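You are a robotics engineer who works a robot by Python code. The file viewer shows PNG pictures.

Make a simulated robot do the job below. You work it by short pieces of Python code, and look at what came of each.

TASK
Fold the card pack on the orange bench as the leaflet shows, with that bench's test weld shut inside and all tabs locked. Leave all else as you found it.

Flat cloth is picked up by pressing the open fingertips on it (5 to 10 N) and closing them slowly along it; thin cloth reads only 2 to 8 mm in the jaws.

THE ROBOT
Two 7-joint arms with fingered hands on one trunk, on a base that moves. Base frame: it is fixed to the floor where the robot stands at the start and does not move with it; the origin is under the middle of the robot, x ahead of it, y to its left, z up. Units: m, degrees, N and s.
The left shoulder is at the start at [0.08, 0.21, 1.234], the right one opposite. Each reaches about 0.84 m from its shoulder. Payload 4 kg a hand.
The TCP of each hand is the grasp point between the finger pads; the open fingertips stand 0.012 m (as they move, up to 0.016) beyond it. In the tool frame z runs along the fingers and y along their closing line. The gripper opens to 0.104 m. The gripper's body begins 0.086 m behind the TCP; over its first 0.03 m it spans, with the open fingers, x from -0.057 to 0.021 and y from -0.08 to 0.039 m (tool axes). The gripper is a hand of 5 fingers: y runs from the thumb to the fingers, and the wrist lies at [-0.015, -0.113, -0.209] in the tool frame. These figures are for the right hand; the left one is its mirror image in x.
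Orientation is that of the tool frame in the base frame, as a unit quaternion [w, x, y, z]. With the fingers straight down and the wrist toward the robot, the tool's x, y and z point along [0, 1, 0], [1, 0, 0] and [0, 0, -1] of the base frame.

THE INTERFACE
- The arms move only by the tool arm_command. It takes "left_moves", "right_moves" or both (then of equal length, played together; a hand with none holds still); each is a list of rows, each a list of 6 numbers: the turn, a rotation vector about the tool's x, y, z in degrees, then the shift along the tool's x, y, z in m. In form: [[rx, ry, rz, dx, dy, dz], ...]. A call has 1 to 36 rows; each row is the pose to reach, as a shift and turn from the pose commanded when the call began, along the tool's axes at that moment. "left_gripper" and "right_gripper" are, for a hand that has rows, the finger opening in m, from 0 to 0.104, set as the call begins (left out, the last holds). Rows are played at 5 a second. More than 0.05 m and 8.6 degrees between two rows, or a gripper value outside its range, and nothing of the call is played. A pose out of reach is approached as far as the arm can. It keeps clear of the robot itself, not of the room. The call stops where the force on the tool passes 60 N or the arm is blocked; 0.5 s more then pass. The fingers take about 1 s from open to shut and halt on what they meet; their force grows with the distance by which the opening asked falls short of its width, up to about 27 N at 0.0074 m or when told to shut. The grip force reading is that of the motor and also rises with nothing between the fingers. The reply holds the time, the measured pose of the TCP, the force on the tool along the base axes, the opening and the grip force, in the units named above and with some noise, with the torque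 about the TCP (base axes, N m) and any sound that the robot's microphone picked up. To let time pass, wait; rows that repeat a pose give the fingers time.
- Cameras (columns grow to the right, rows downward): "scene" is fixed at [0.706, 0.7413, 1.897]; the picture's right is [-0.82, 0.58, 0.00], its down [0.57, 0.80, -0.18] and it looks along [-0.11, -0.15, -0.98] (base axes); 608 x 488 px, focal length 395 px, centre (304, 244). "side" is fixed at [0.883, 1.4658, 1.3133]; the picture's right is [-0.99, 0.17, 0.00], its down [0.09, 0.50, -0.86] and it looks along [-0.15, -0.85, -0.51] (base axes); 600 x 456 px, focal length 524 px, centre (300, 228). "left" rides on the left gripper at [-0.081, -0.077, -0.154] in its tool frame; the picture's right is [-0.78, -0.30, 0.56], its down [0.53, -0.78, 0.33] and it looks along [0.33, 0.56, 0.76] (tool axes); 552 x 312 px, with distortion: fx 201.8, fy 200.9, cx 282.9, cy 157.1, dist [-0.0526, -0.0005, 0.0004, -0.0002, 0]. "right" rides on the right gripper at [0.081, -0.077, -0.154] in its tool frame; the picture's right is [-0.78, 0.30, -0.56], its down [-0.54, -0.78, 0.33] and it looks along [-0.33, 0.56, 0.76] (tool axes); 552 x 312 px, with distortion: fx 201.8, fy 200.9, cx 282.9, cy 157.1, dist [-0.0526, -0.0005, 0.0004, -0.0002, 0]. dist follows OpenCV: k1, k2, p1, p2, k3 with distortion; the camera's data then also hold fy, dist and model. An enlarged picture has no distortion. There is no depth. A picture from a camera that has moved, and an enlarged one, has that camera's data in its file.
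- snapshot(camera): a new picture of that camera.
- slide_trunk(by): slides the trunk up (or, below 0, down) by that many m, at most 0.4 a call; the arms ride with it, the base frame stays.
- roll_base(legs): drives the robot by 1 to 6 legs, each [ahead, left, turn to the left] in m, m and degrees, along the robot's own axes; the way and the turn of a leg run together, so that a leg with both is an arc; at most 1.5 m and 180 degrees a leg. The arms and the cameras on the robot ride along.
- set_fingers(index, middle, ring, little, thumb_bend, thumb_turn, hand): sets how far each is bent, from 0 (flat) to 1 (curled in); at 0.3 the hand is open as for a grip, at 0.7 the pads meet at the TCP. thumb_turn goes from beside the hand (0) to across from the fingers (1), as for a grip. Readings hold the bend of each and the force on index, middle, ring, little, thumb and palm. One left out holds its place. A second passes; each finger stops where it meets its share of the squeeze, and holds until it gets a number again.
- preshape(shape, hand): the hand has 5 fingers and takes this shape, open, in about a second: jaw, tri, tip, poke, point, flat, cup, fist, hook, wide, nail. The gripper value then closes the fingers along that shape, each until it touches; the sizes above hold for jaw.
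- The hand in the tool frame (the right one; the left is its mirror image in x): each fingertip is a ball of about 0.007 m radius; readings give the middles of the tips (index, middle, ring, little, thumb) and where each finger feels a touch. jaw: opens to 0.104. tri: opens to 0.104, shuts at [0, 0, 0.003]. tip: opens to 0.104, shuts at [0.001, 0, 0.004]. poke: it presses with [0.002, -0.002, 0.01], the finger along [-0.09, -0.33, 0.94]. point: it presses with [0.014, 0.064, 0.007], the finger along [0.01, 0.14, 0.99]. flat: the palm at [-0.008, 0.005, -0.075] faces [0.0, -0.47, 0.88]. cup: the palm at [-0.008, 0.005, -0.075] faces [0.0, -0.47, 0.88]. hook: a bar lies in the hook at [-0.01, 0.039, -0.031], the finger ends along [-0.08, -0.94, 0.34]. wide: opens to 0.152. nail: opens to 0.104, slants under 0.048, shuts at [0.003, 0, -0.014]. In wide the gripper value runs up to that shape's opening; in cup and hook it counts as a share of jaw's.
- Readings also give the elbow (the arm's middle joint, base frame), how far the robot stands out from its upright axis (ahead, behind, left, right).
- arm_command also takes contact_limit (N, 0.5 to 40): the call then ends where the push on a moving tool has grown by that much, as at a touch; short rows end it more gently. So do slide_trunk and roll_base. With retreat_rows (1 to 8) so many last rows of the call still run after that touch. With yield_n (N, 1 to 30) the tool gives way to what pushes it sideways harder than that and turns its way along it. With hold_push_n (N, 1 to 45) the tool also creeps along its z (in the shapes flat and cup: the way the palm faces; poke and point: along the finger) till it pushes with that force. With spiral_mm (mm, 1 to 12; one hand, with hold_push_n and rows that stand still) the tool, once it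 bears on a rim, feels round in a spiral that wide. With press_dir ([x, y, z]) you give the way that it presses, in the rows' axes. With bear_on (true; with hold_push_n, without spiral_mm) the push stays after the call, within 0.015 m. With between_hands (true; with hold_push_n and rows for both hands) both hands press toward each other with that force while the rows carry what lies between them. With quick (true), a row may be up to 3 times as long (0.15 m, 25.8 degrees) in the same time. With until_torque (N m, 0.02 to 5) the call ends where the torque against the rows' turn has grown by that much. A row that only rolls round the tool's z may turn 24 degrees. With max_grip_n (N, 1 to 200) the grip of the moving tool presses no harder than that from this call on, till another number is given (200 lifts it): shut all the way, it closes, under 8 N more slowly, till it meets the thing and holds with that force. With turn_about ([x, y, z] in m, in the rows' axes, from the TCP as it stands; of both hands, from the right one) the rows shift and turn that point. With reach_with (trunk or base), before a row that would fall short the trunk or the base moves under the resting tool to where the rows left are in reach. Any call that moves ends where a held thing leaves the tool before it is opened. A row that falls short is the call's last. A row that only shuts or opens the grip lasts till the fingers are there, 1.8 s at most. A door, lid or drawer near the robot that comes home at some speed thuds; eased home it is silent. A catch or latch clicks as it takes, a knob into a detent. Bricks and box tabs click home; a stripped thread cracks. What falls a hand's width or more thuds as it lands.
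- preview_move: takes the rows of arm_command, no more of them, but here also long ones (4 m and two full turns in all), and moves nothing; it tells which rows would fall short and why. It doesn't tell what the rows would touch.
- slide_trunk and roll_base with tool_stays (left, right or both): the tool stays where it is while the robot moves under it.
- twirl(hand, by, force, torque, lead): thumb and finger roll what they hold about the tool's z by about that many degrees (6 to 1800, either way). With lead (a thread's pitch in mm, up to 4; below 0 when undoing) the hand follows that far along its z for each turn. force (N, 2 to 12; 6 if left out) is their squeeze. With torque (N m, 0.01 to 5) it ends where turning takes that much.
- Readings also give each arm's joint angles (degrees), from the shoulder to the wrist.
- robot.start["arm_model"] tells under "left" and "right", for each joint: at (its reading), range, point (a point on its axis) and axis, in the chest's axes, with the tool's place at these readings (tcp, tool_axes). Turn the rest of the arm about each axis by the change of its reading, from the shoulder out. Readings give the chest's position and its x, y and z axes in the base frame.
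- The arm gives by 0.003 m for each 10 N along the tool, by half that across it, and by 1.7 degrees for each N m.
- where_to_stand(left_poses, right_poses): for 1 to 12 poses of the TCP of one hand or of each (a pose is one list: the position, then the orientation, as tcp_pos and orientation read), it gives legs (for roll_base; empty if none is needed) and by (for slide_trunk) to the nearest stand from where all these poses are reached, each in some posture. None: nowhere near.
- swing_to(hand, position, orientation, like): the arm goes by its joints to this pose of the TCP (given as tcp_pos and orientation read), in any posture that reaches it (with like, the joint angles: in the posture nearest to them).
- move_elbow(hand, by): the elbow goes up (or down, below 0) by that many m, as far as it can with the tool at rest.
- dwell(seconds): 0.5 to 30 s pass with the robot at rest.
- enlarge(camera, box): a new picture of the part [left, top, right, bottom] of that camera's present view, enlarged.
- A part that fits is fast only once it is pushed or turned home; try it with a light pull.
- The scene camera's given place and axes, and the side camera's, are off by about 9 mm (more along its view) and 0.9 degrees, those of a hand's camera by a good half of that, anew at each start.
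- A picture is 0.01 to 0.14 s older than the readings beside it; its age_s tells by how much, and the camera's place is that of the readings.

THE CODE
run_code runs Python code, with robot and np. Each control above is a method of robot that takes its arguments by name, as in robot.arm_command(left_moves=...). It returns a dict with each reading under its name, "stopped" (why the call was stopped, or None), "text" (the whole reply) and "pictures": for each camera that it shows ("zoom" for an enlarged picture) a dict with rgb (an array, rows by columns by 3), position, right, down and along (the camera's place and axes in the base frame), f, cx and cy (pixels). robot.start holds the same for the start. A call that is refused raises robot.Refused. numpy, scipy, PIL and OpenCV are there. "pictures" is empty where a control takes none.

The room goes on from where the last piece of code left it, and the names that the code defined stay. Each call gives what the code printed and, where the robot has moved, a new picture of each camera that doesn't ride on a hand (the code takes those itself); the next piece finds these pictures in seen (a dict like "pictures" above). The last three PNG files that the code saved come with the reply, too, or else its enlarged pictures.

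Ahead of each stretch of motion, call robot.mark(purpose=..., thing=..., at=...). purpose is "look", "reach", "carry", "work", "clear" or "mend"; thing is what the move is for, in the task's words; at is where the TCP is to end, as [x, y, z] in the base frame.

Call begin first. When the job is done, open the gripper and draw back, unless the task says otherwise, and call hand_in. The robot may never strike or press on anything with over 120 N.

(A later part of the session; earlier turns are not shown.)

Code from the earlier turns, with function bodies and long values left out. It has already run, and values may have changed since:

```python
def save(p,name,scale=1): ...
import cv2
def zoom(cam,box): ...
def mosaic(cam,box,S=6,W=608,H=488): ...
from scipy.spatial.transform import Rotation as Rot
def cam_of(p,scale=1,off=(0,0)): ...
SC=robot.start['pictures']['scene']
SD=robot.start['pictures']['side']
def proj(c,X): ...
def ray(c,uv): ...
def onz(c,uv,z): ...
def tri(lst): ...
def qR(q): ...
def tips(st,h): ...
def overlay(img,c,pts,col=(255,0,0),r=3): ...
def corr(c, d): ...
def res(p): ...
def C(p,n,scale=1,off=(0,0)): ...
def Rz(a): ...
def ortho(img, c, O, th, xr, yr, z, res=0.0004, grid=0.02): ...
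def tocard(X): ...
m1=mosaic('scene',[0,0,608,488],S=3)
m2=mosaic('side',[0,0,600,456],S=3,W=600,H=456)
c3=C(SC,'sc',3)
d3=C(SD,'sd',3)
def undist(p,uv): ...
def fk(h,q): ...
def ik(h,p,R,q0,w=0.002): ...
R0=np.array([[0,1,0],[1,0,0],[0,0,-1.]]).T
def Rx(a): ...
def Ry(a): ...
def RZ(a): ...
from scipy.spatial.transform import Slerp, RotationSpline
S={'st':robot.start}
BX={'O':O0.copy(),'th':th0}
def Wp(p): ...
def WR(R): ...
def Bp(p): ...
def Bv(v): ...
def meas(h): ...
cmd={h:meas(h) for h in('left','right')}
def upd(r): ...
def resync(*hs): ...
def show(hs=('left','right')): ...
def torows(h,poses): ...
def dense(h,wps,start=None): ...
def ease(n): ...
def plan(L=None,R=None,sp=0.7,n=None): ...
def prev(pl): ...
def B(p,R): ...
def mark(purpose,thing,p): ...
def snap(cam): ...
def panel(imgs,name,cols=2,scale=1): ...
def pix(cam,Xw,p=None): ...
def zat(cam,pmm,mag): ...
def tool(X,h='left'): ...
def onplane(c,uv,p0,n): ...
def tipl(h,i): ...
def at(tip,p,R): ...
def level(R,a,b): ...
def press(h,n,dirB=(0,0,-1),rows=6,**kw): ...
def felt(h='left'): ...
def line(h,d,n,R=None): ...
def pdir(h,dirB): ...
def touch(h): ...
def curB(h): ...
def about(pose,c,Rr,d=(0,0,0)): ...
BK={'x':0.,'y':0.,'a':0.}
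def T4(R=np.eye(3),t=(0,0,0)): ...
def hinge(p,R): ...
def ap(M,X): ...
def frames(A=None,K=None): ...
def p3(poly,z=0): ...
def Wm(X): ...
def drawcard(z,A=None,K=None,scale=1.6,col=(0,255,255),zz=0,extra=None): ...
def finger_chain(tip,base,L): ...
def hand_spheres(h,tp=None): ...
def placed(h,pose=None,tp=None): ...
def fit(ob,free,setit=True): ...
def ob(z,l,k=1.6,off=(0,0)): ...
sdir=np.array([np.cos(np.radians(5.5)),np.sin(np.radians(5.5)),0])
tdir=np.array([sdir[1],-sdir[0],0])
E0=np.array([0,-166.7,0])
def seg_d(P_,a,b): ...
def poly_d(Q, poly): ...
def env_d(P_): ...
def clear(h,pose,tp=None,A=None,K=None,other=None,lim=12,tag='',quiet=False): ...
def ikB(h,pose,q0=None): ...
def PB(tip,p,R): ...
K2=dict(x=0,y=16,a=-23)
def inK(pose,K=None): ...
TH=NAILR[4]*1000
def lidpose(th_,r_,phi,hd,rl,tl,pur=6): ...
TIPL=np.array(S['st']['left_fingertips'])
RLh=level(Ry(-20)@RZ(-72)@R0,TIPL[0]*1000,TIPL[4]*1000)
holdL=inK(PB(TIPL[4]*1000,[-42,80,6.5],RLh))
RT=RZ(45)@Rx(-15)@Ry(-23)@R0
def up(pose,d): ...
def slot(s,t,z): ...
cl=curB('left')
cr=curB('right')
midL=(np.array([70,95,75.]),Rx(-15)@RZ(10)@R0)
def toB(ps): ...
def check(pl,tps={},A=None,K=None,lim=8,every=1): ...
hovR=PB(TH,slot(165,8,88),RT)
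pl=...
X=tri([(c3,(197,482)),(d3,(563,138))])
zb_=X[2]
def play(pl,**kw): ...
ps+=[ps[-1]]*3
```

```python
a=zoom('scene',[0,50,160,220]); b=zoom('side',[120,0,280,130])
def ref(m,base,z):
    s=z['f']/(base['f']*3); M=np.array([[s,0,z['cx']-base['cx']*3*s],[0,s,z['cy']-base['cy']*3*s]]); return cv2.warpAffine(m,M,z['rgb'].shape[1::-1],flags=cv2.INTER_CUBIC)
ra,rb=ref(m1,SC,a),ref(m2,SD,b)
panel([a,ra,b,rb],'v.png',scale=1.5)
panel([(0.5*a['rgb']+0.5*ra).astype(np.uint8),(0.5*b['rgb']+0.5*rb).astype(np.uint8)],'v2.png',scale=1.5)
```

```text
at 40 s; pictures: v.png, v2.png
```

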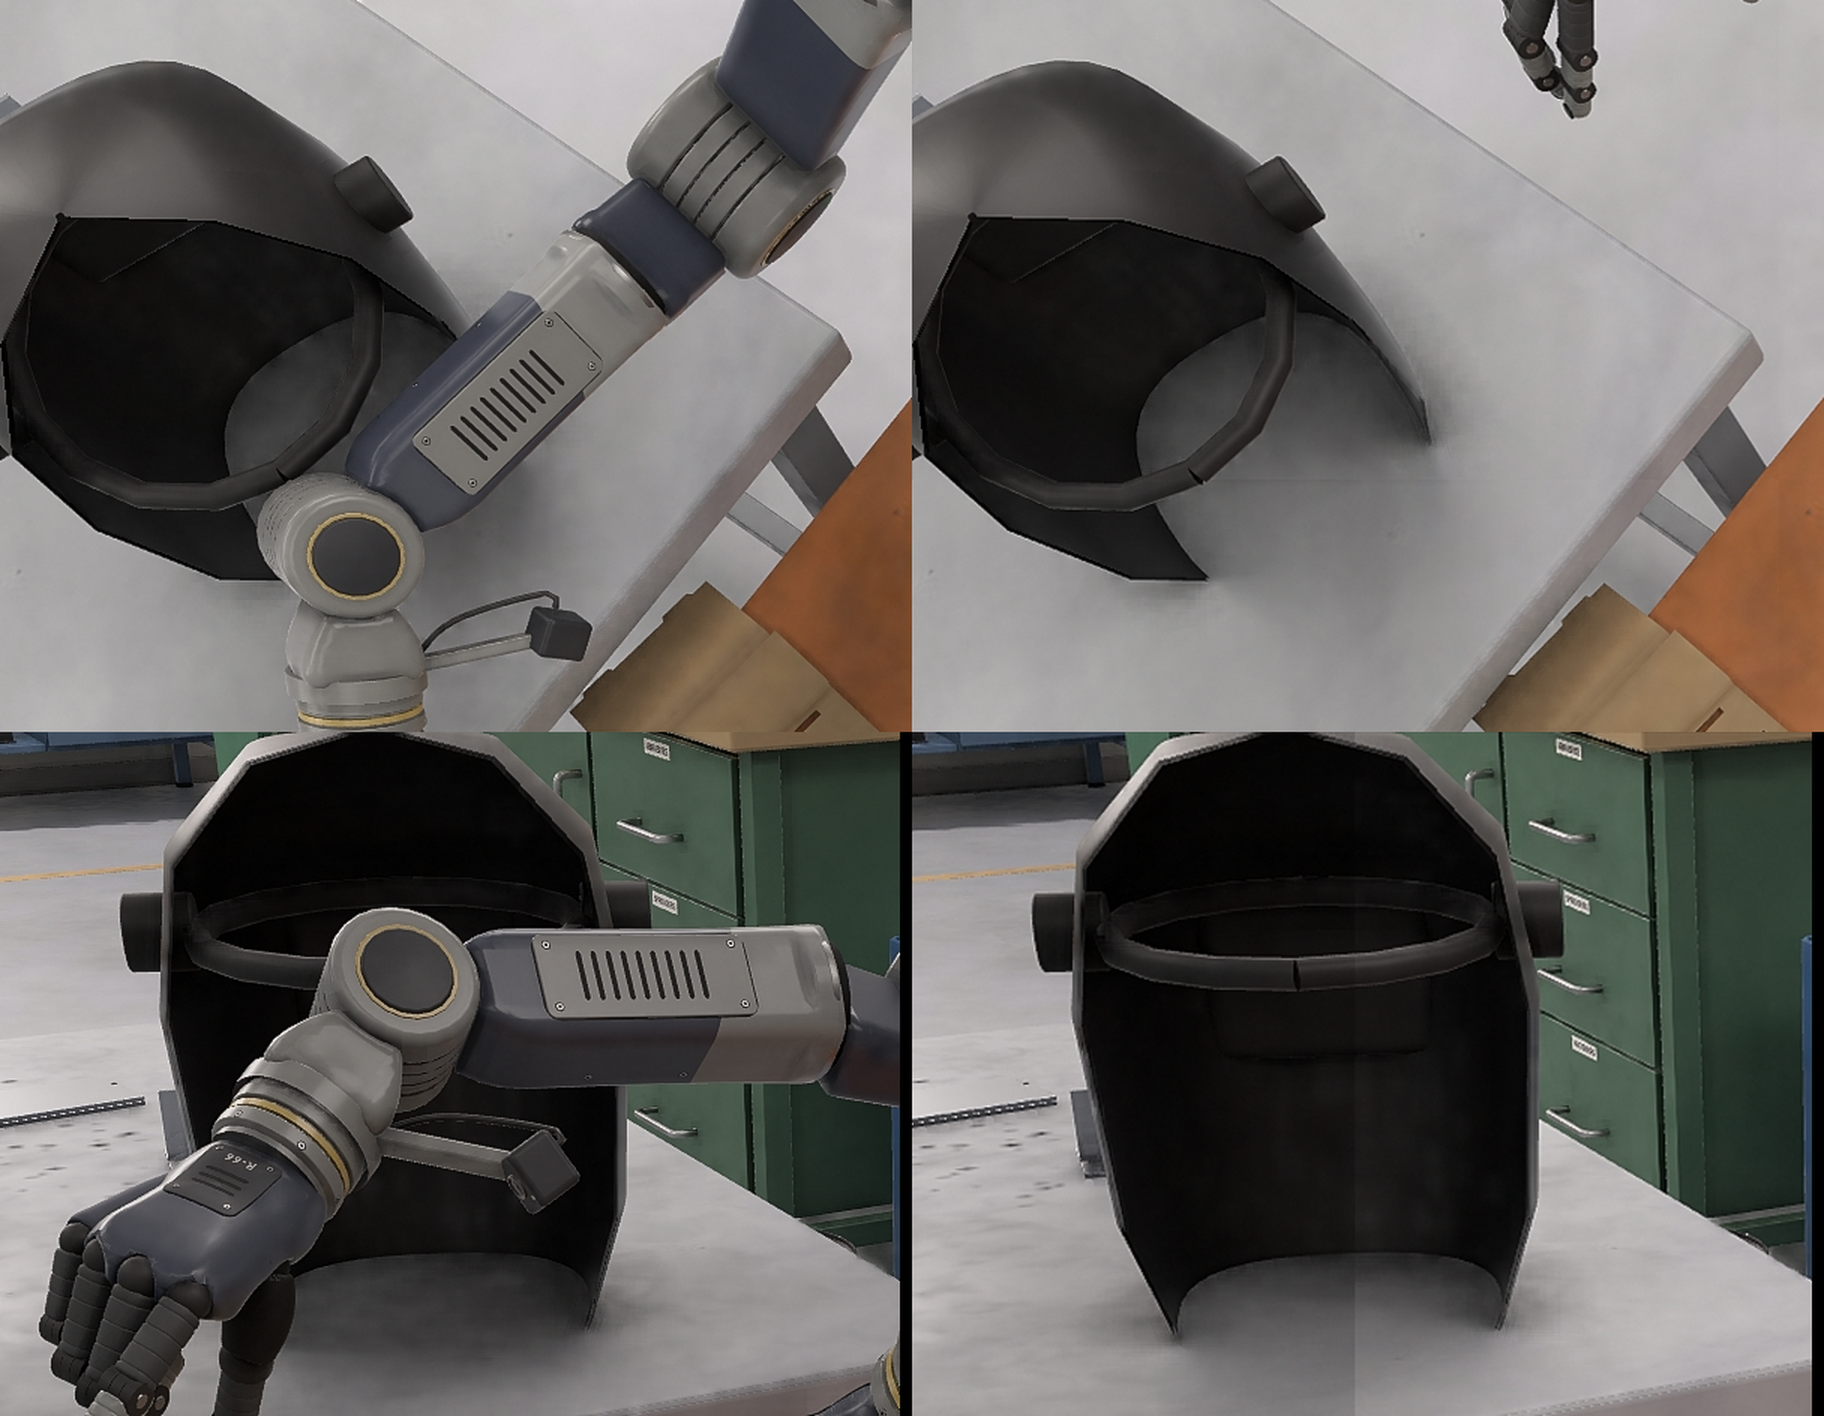

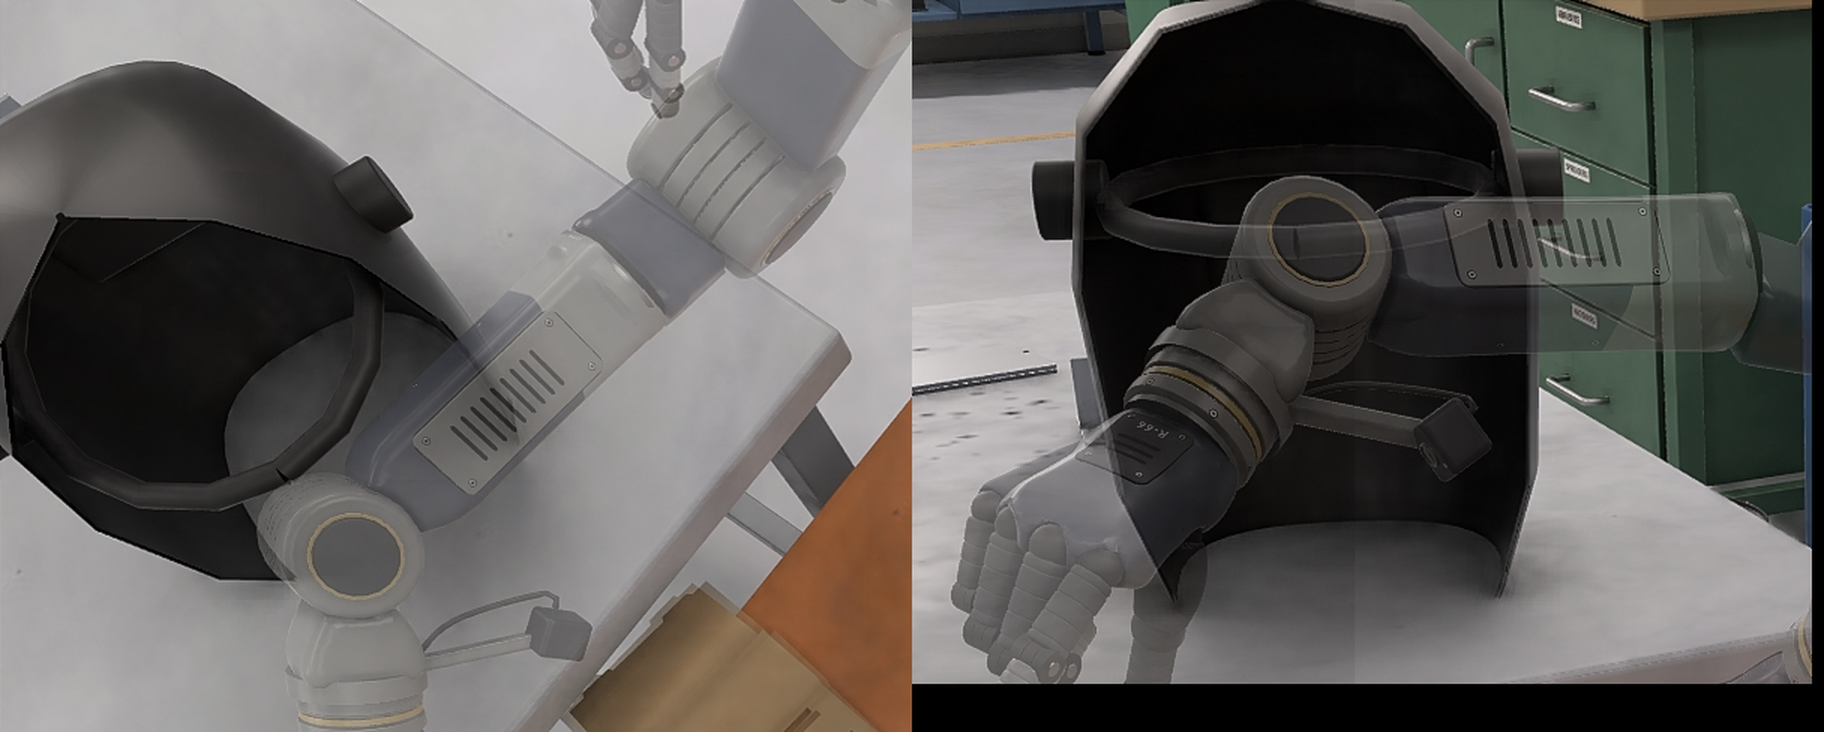

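```python
BAND=np.array([(-66,-351,238),(-37,-299,238),(0,-281,238),(21,-280,238),(40,-288,238),(78,-310,238),(102,-338,238)],float)
_env=env_d
def env_d(P_):
    o=_env(P_); o['band']=np.min([seg_d(P_,BAND[i],BAND[i+1]) for i in range(len(BAND)-1)],0)-6; return o
def armclear(h,pose,q0=None):
    q,e,el,wr=ikB(h,pose,q0); P_=el+np.linspace(0,1,16)[:,None]*(wr-el); o=env_d(P_); rad=np.r_[50,45,np.full(12,36),42,45]
    return q,e,el,wr,{k:round(float((d-rad).min())) for k,d in o.items() if (d-rad).min()<40}
print(armclear('right',curB('right')))
def slideK(h,K1,n,pose=None,K0=None):
    K0=dict(K0 or BK); pose=pose or curB(h); Mi=np.linalg.inv(frames(None,K0)['base']); loc=(ap(Mi,pose[0]),Mi[:3,:3]@pose[1])
    return [B(*inK(loc,{k:K0[k]+u*(K1[k]-K0[k]) for k in('x','y','a')})) for u in ease(n)]
tl_=Bp(tips(S['st'],'left'))*1000; d=tl_[0]-tl_[4]; d[2]=0; d/=np.linalg.norm(d); ax=np.cross([0,0,1],d)
lev=about(curB('left'),0.5*(tl_[0]+tl_[4]),Rot.from_rotvec(ax*np.radians(1.8)).as_matrix(),(0,0,-0.6))
r=play({'left':[B(*lev)]*3},hold_push_n=9,press_dir=pdir('left',(0,0,-1))); show(['left'])
```

```text
(array([ 33.,  40., -41.,  62.,  66., -47., -67.]), np.float64(0.0), array([-249., -267.,  190.]), array([  49., -245.,  229.]), {'band': -12})
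t 42.5 stopped: None | sound: None
left tcp(mm) [-29.8  37.8  10.6] err [-0.8  0.2  4.7] ang 0.7 F [-1.5  0.5  9.3] w 0.0712 ff [3.8, 0.1, 0.1, 0.0, 5.0, 0.0]
   tips [[-16.9, -2.2, 6.9], [-37.6, 38.7, 57.9], [-27.1, 45.6, 70.6], [-18.3, 49.2, 80.2], [-41.3, 77.7, 7.6]]
   q [-54.2, 8.4, 32.4, 95.2, 15.7, -66.4, -61.8] elbow [-0.383  0.233  0.127]
at 43 s; pictures: scene, side
```

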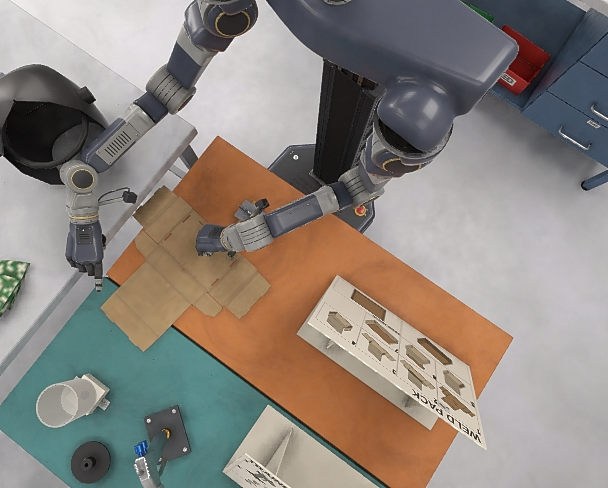

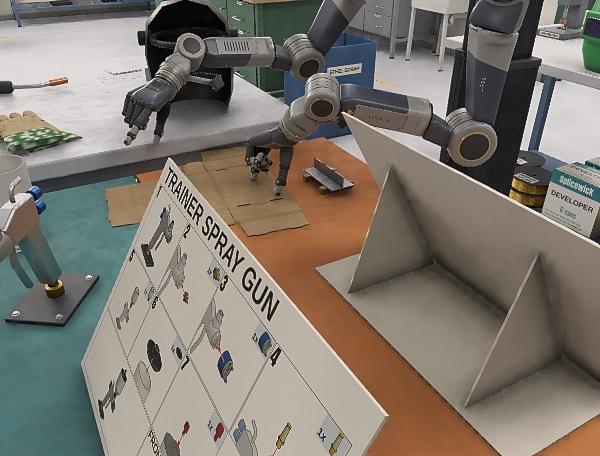

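```python
ps=slideK('left',K2,10); print(armclear('left',toB(ps[-1])))
mark('work','card pack',ps[-1][0])
r=play({'left':ps},hold_push_n=9,press_dir=pdir('left',(0,0,-1)),bear_on=True); show(['left'])
z1=zat('scene',[60,-20,0],2.6); z2=zat('right',[200,-160,0],2.5); z3=zat('right',[-30,-190,0],1.0); z4=zat('side',[130,-120,0],3)
panel([drawcard(z1,K=K2),drawcard(z4,K=K2),drawcard(z2,K=K2),drawcard(z3,K=K2)],'v.png')
```

```text
(array([-40.,  17.,  34.,  86.,  27., -83., -96.]), np.float64(0.0), array([-346.,  207.,  138.]), array([-55., 180., 210.]), {})
t 45.6 stopped: None | sound: None
left tcp(mm) [-11.9  63.8  10.4] err [-0.5 -0.8  4.1] ang 0.5 F [-0.9 -1.6  8.3] w 0.0615 ff [5.5, 0.1, 0.0, 0.0, 2.8, 0.0]
   tips [[-15.0, 25.1, 6.8], [-18.9, 68.5, 59.2], [-6.3, 69.9, 71.8], [1.5, 69.9, 82.5], [-7.7, 99.0, 7.6]]
   q [-41.1, 16.4, 34.5, 87.5, 27.6, -83.0, -95.1] elbow [-0.346  0.206  0.136]
at 48 s; pictures: scene, side, v.png
```

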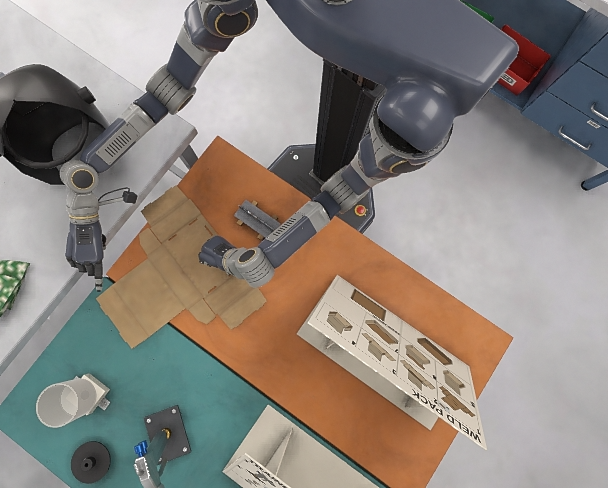

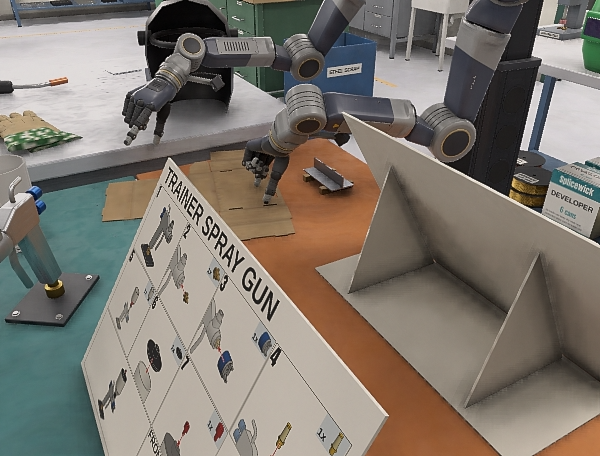

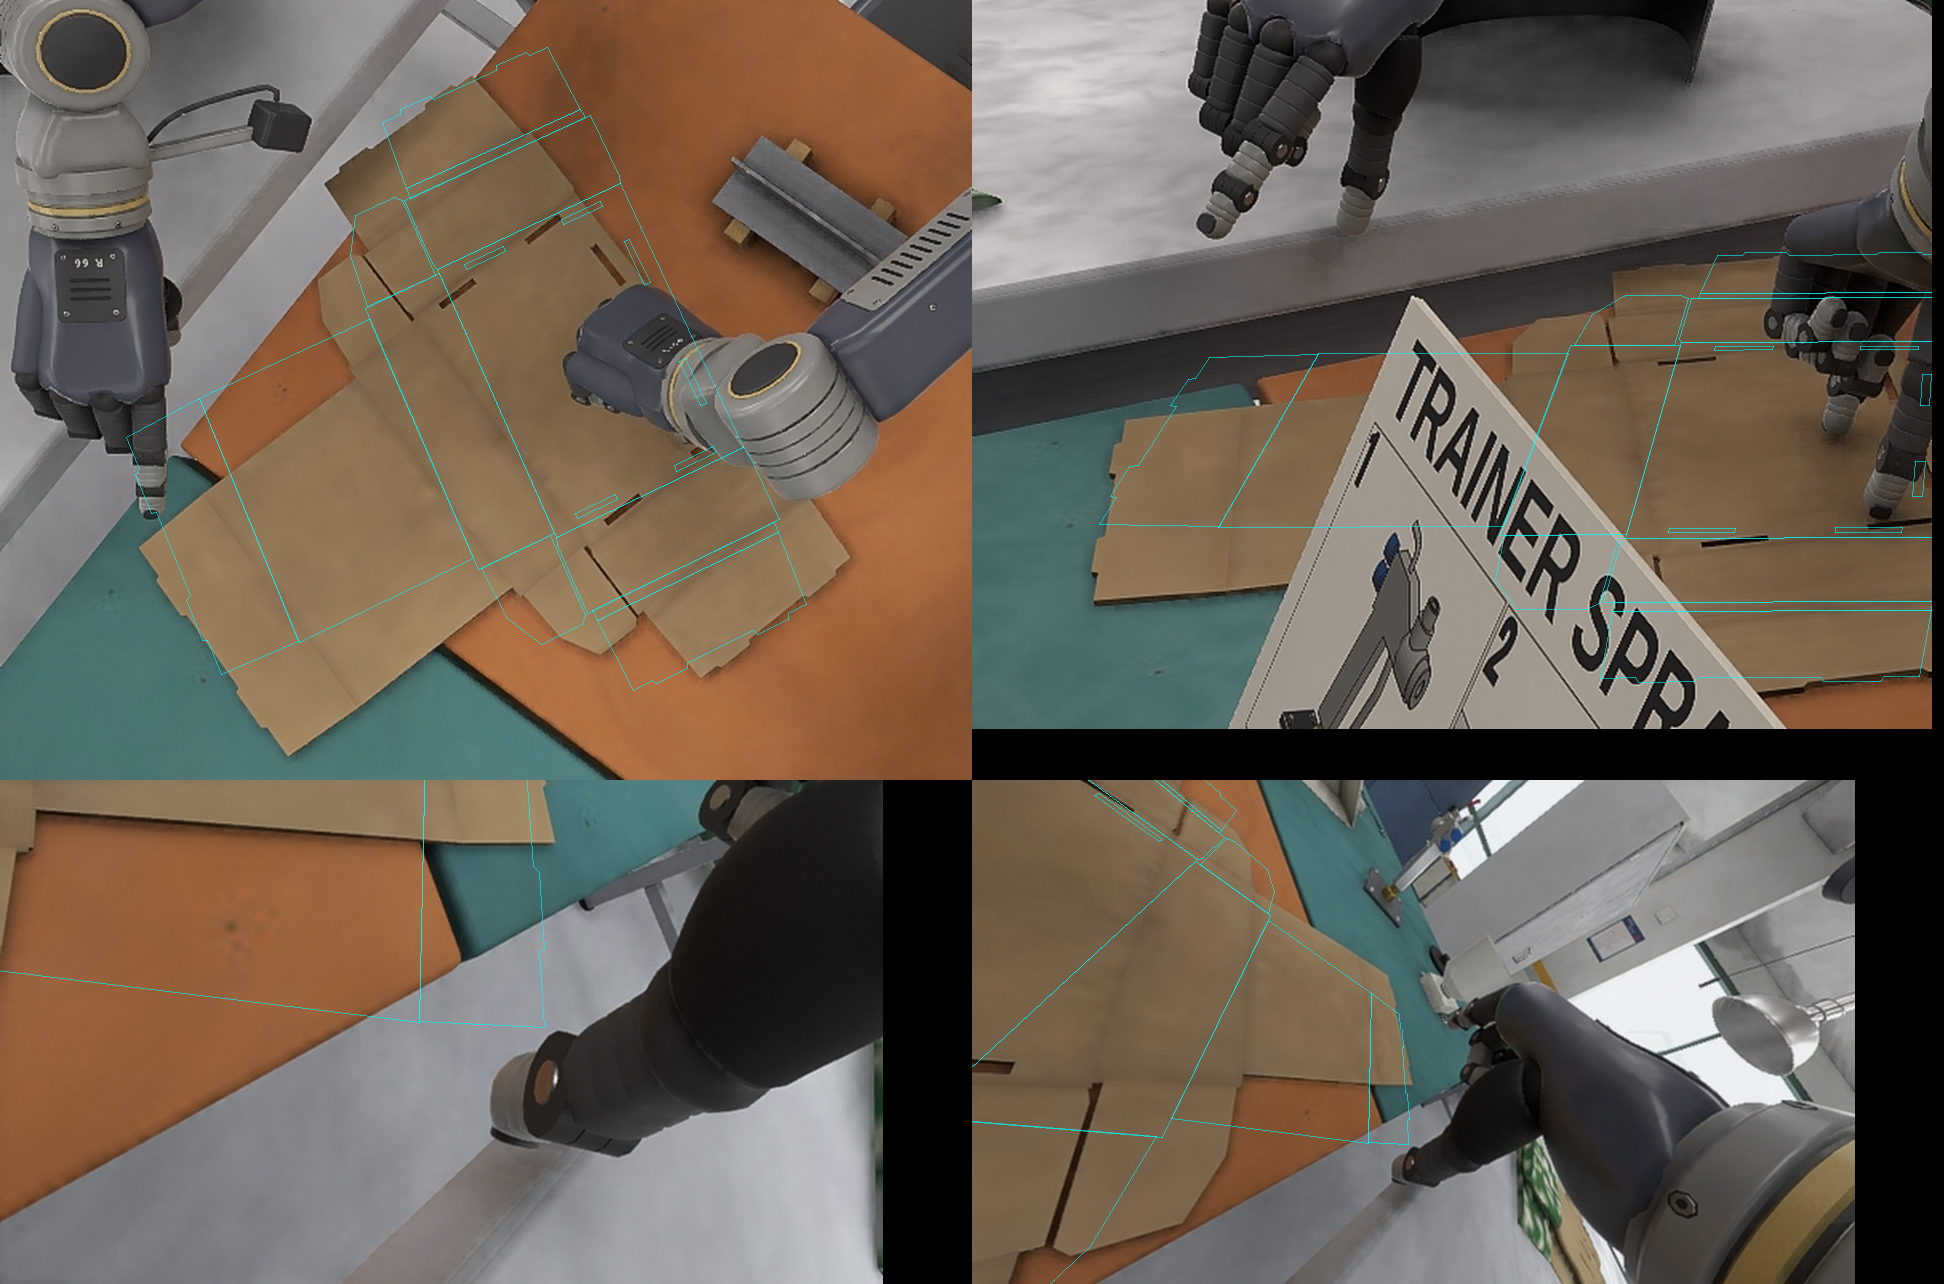

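```python
Kold=dict(BK)
fit(ob(z1,[((139,548),'flap',(291,-84.2)),((288,755),'flap',(291,84.2)),((701,677),'iL',(60.6,209)),((850,557),'iL',(-60.6,209)),((324,184),'iR',(60.6,-209))]),['x','y','a'])
def toK(X,K=None): return ap(np.linalg.inv(frames(None,K)['base']),X)
print(toK([[-16.9,-2.2,0],[-41.3,77.7,0]],Kold)); print(toK(Bp(tips(S['st'],'left'))[[0,4]]*1000)); touch('left'); print(S['st']['left_fingertips'])
print([l for l in S['st']['text'].split('\n') if 'left_touch' in l])
```

```text
{'x': np.float64(7.5), 'y': np.float64(16.6), 'a': np.float64(-10.2)} res [-0.  -0.6  0.4  0.8 -0.3  0.4  0.2 -0.2 -0.3 -0.4]
[[-17.0863   0.046    0.    ]
 [-43.3779  79.3437   0.    ]]
[[-23.6449   4.3746   6.8071]
 [-29.5415  78.4369   7.6199]]
   left_torque: [-0.14, -0.03, -0.01]
   left_fingertips: [[-0.0003, 0.0389, 0.0034], [0.0092, -0.0042, -0.0485], [0.0251, -0.007, -0.0562], [0.036, -0.0079, -0.0638], [-0.0004, -0.0354, 0.00
   left_touch: [[-0.0017, 0.0425, 0.0115], -, -, -, [-0.0042, -0.0394, 0.0113]]
[[-0.0003, 0.0389, 0.0034], [0.0092, -0.0042, -0.0485], [0.0251, -0.007, -0.0562], [0.036, -0.0079, -0.0638], [-0.0004, -0.0354, 0.003]]
['left_touch: [[-0.0017, 0.0425, 0.0115], -, -, -, [-0.0042, -0.0394, 0.0113]]']
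at 48 s; pictures: none, as the robot has not moved
```

```python
OPENL=np.array(S['st']['left_fingertips']); OPENL[0]=[0,0.0589,0.0019]; OPENL[4]=[-0.001,-0.0589,0.0005]
RLh2=level(Ry(-10)@RZ(-78)@R0,OPENL[0]*1000+[0,0,-0.5],OPENL[4]*1000)
h2=inK(PB(OPENL[4]*1000,[-42,82,7],RLh2))
cl=curB('left')
pl=plan(L=[B(*up(cl,[0,0,12])),B(*up(h2,[0,0,8])),B(*up(h2,[0,0,2]))],n=7)
mark('mend','card pack',pl['left'][-1][0])
play({'left':pl['left'][:1]+pl['left'][1:]},left_gripper=0.104); show(['left'])
ps=line('left',[0,0,-4],2); ps+=[ps[-1]]*3
r=play({'left':ps},hold_push_n=8,press_dir=pdir('left',(0,0,-1))); show(['left'])
def touch(h):
    for l in S['st']['text'].split('\n'):
        if l.startswith((h+'_touch',h+'_mean',h+'_fingertips',h+'_torque')): print('  ',l)
touch('left')
```

```text
t 50.8 stopped: None | sound: None
left tcp(mm) [-19.4  46.3  10.2] err [-2.7  0.5  0.1] ang 0.2 F [-0.7  0.2  0.3] w 0.097 ff [0.0, 0.0, 0.0, 0.0, 0.0, 0.0]
   tips [[-17.9, -12.5, 9.1], [-19.4, 51.1, 58.6], [-4.3, 53.7, 69.4], [5.4, 56.1, 77.7], [-21.1, 105.1, 8.7]]
   q [-42.0, 20.2, 34.2, 84.1, 24.3, -85.4, -82.4] elbow [-0.335  0.194  0.142]
t 52.6 stopped: None | sound: None
left tcp(mm) [-18.  46.   5.] err [0.3 0.5 3.6] ang 0.4 F [0.6 1.  7.1] w 0.0972 ff [2.7, 0.0, 0.0, 0.0, 5.2, 0.1]
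   tips [[-15.4, -12.5, 2.7], [-18.2, 50.4, 53.4], [-3.2, 53.0, 64.3], [6.4, 55.4, 72.7], [-20.5, 105.7, 3.1]]
   q [-41.9, 20.1, 34.0, 83.4, 24.1, -84.6, -82.7] elbow [-0.334  0.197  0.14 ]
   left_mean force: [-0.41, -0.69, 9.27]
   left_torque: [0.13, 0.04, -0.01]
   left_fingertips: [[0.0006, 0.0585, 0.0026], [0.0084, -0.0043, -0.0477], [0.0252, -0.0064, -0.0558], [0.0362, -0.0085, -0.0624], [-0.0012, -0.0598, 0.0014]]
   left_touch: [[-0.0014, 0.0596, 0.0068], -, -, -, [-0.001, -0.0615, 0.0066]]
at 53 s; pictures: scene, side
```

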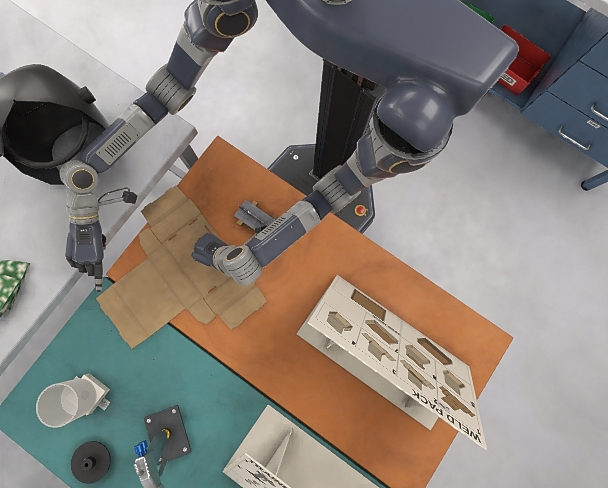

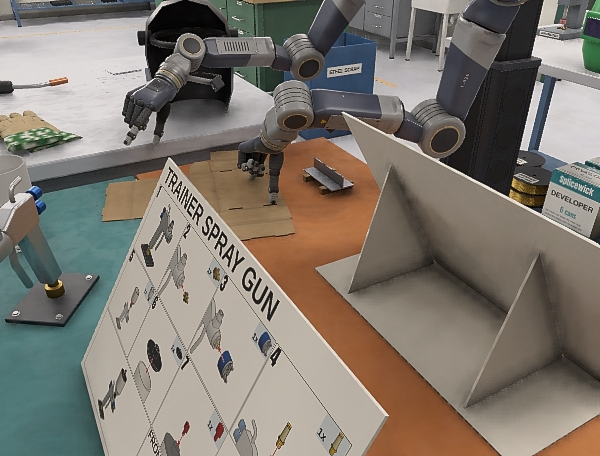

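```python
ps=slideK('left',dict(x=0,y=16,a=-23.5),8)
mark('work','card pack',ps[-1][0])
r=play({'left':ps},hold_push_n=8,press_dir=pdir('left',(0,0,-1)),bear_on=True); show(['left']); touch('left')
z1=zat('scene',[60,-20,0],2.6); z2=zat('right',[200,-160,0],2.5); z3=zat('right',[-30,-190,0],1.0); z4=zat('side',[130,-120,0],3)
panel([drawcard(z1,K=K2),drawcard(z4,K=K2),drawcard(z2,K=K2),drawcard(z3,K=K2)],'v.png')
```

```text
t 55.3 stopped: None | sound: None
left tcp(mm) [-19.2  51.2   6.6] err [-0.8  0.3  3.8] ang 0.7 F [-1.6  0.6  7.5] w 0.0868 ff [2.0, 0.0, 0.0, 0.0, 5.5, 0.0]
   tips [[-30.9, -8.2, 4.1], [-18.4, 55.4, 55.0], [-3.1, 54.6, 65.9], [6.8, 54.8, 74.3], [-8.6, 106.3, 5.1]]
   q [-36.6, 24.3, 31.8, 78.2, 25.2, -92.7, -95.4] elbow [-0.313  0.19   0.151]
   left_torque: [0.15, 0.01, 0.21]
   left_fingertips: [[-0.0004, 0.0606, 0.0024], [0.0084, -0.0043, -0.0477], [0.0252, -0.0064, -0.0558], [0.0362, -0.0085, -0.0624], [-0.0005, -0.0561, 0.0014]]
   left_touch: [[-0.0017, 0.0601, 0.007], -, -, -, [-0.0009, -0.0554, 0.0071]]
at 58 s; pictures: scene, side, v.png
```

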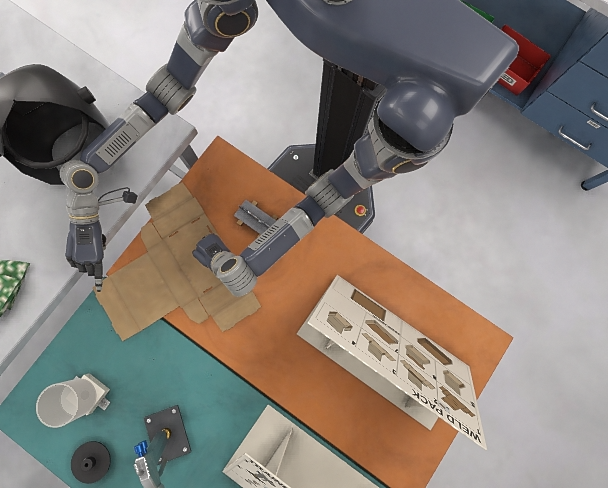

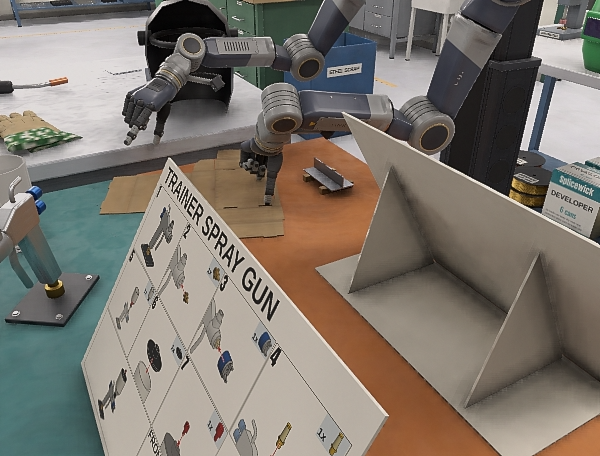

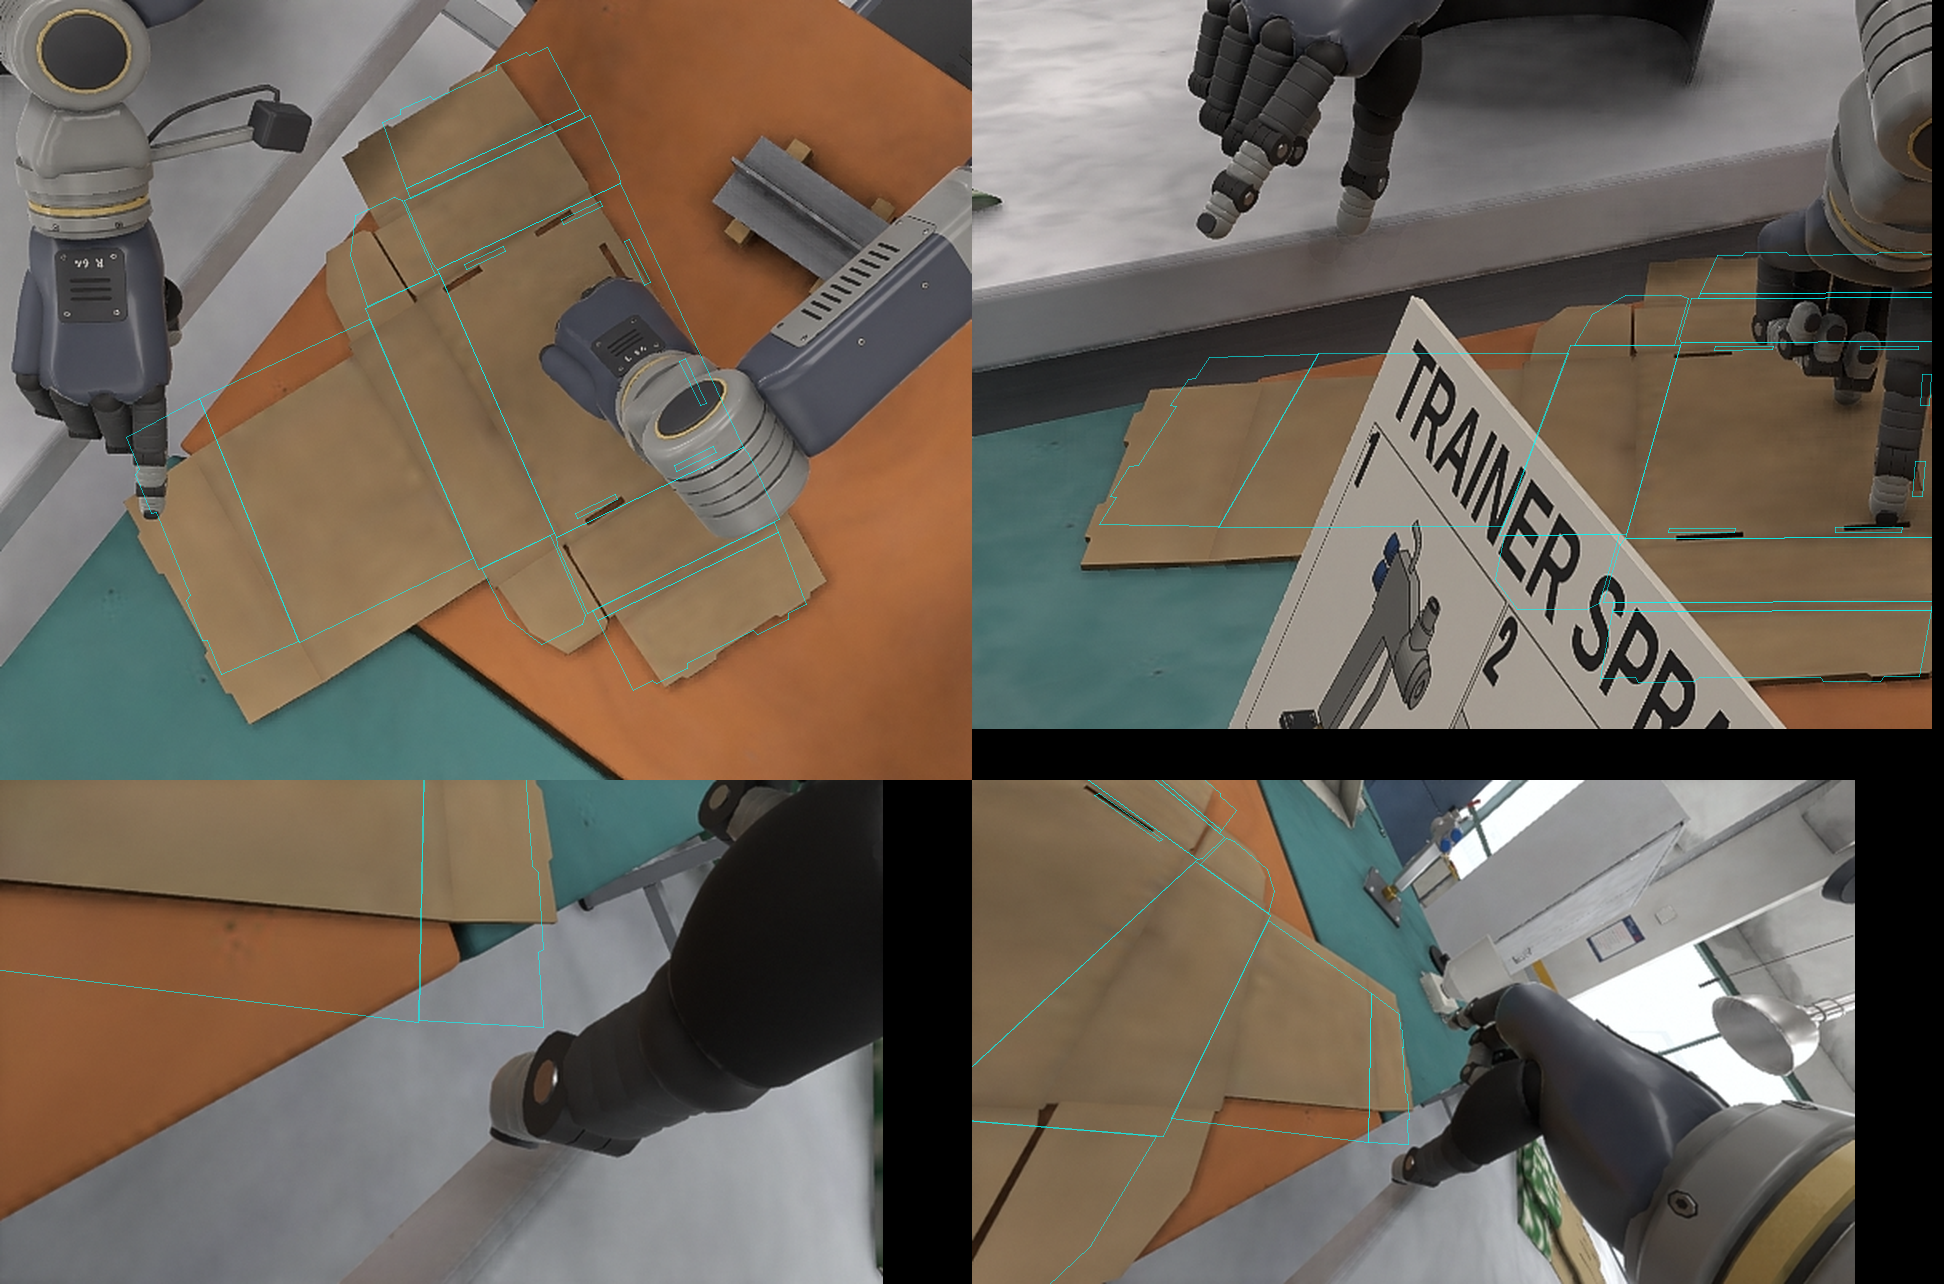

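```python
Kold=dict(BK)
fit(ob(z1,[((249,724),'flap',(291,84.2)),((665,686),'iL',(60.6,209)),((826,581),'iL',(-60.6,209)),((343,157),'iR',(60.6,-209)),((504,63),'iR',(-60.6,-209))])+ob(z2,[((556,921-780),'flap',(291,-84.2))]),['x','y','a'])
print(toK([[-15.4,-12.5,0],[-20.5,105.7,0]],Kold)); print(toK(Bp(tips(S['st'],'left'))[[0,4]]*1000))
def st_of(xy,K=None,k='base',A=None): X=ap(frames(A,K)[k],(*xy,0)); return np.round([(X-E0)@sdir,(X-E0)@tdir],1)
print(st_of((291,-84.2)),st_of((60.6,-209)))
K3=dict(x=BK['x']-2,y=BK['y']-3,a=BK['a']-6.5); print(K3,st_of((291,-84.2),K3),st_of((60.6,-209),K3))
```

```text
{'x': np.float64(6.6), 'y': np.float64(15.2), 'a': np.float64(-16.1)} res [ 1.3 -1.1  0.8  0.9  1.2  0.7  1.6 -0.9 -1.1 -0.5  3.4  0.1]
[[-17.3952 -32.6629   0.    ]
 [-43.3285  82.7698   0.    ]]
[[-29.506  -32.9549   4.1374]
 [-39.9162  83.2804   5.0825]]
[263.4   5.1] [ 3.3 36.2]
{'x': np.float64(4.559399969742384), 'y': np.float64(12.216883780903396), 'a': np.float64(-22.631353265471585)} [238.6  33.8] [-23.4  35.2]
at 58 s; pictures: none, as the robot has not moved
```

```python
tl_=Bp(tips(S['st'],'left'))*1000; d=tl_[0]-tl_[4]; d[2]=0; d/=np.linalg.norm(d); ax=np.cross([0,0,1],d); mid=0.5*(tl_[0]+tl_[4])
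mid1=ap(frames(None,K3)['base'],toK(mid)); c0=curB('left')
ps=[]
for u in ease(7):
    q=about(c0,mid,Rot.from_rotvec(ax*np.radians(0.8*min(1,3*u))).as_matrix()); ps.append(B(*about(q,mid,RZ(-9.5*u),(mid1-mid)*u)))
mark('work','card pack',ps[-1][0])
r=play({'left':ps},hold_push_n=8,press_dir=pdir('left',(0,0,-1)),bear_on=True); show(['left']); touch('left')
z1=zat('scene',[60,-20,0],2.6); z2=zat('right',[200,-160,0],2.5); z3=zat('right',[-30,-190,0],1.0); z4=zat('side',[130,-120,0],3)
panel([drawcard(z1,K=K3),drawcard(z4,K=K3),drawcard(z2,K=K3),drawcard(z3,K=K3)],'v.png')
```

```text
t 60.4 stopped: None | sound: None
left tcp(mm) [-16.9  50.5   5.8] err [0.1 0.7 3.9] ang 0.6 F [0.1 1.3 7.8] w 0.0927 ff [5.1, 0.0, 0.0, 0.0, 3.8, 0.1]
   tips [[-36.8, -3.2, 3.9], [-15.5, 54.4, 54.2], [-0.6, 50.9, 65.1], [9.2, 49.5, 73.5], [3.3, 103.3, 4.7]]
   q [-33.3, 28.0, 29.4, 73.0, 24.9, -97.4, -103.7] elbow [-0.294  0.187  0.157]
   left_torque: [-0.16, 0.0, 0.28]
   left_fingertips: [[0.0001, 0.0573, 0.0017], [0.0084, -0.0043, -0.0477], [0.0252, -0.0064, -0.0558], [0.0362, -0.0085, -0.0624], [0.0001, -0.0565, 0.0013]]
   left_touch: [[-0.0007, 0.0596, 0.007], -, -, -, [0.0, -0.0587, 0.0077]]
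at 63 s; pictures: scene, side, v.png
```

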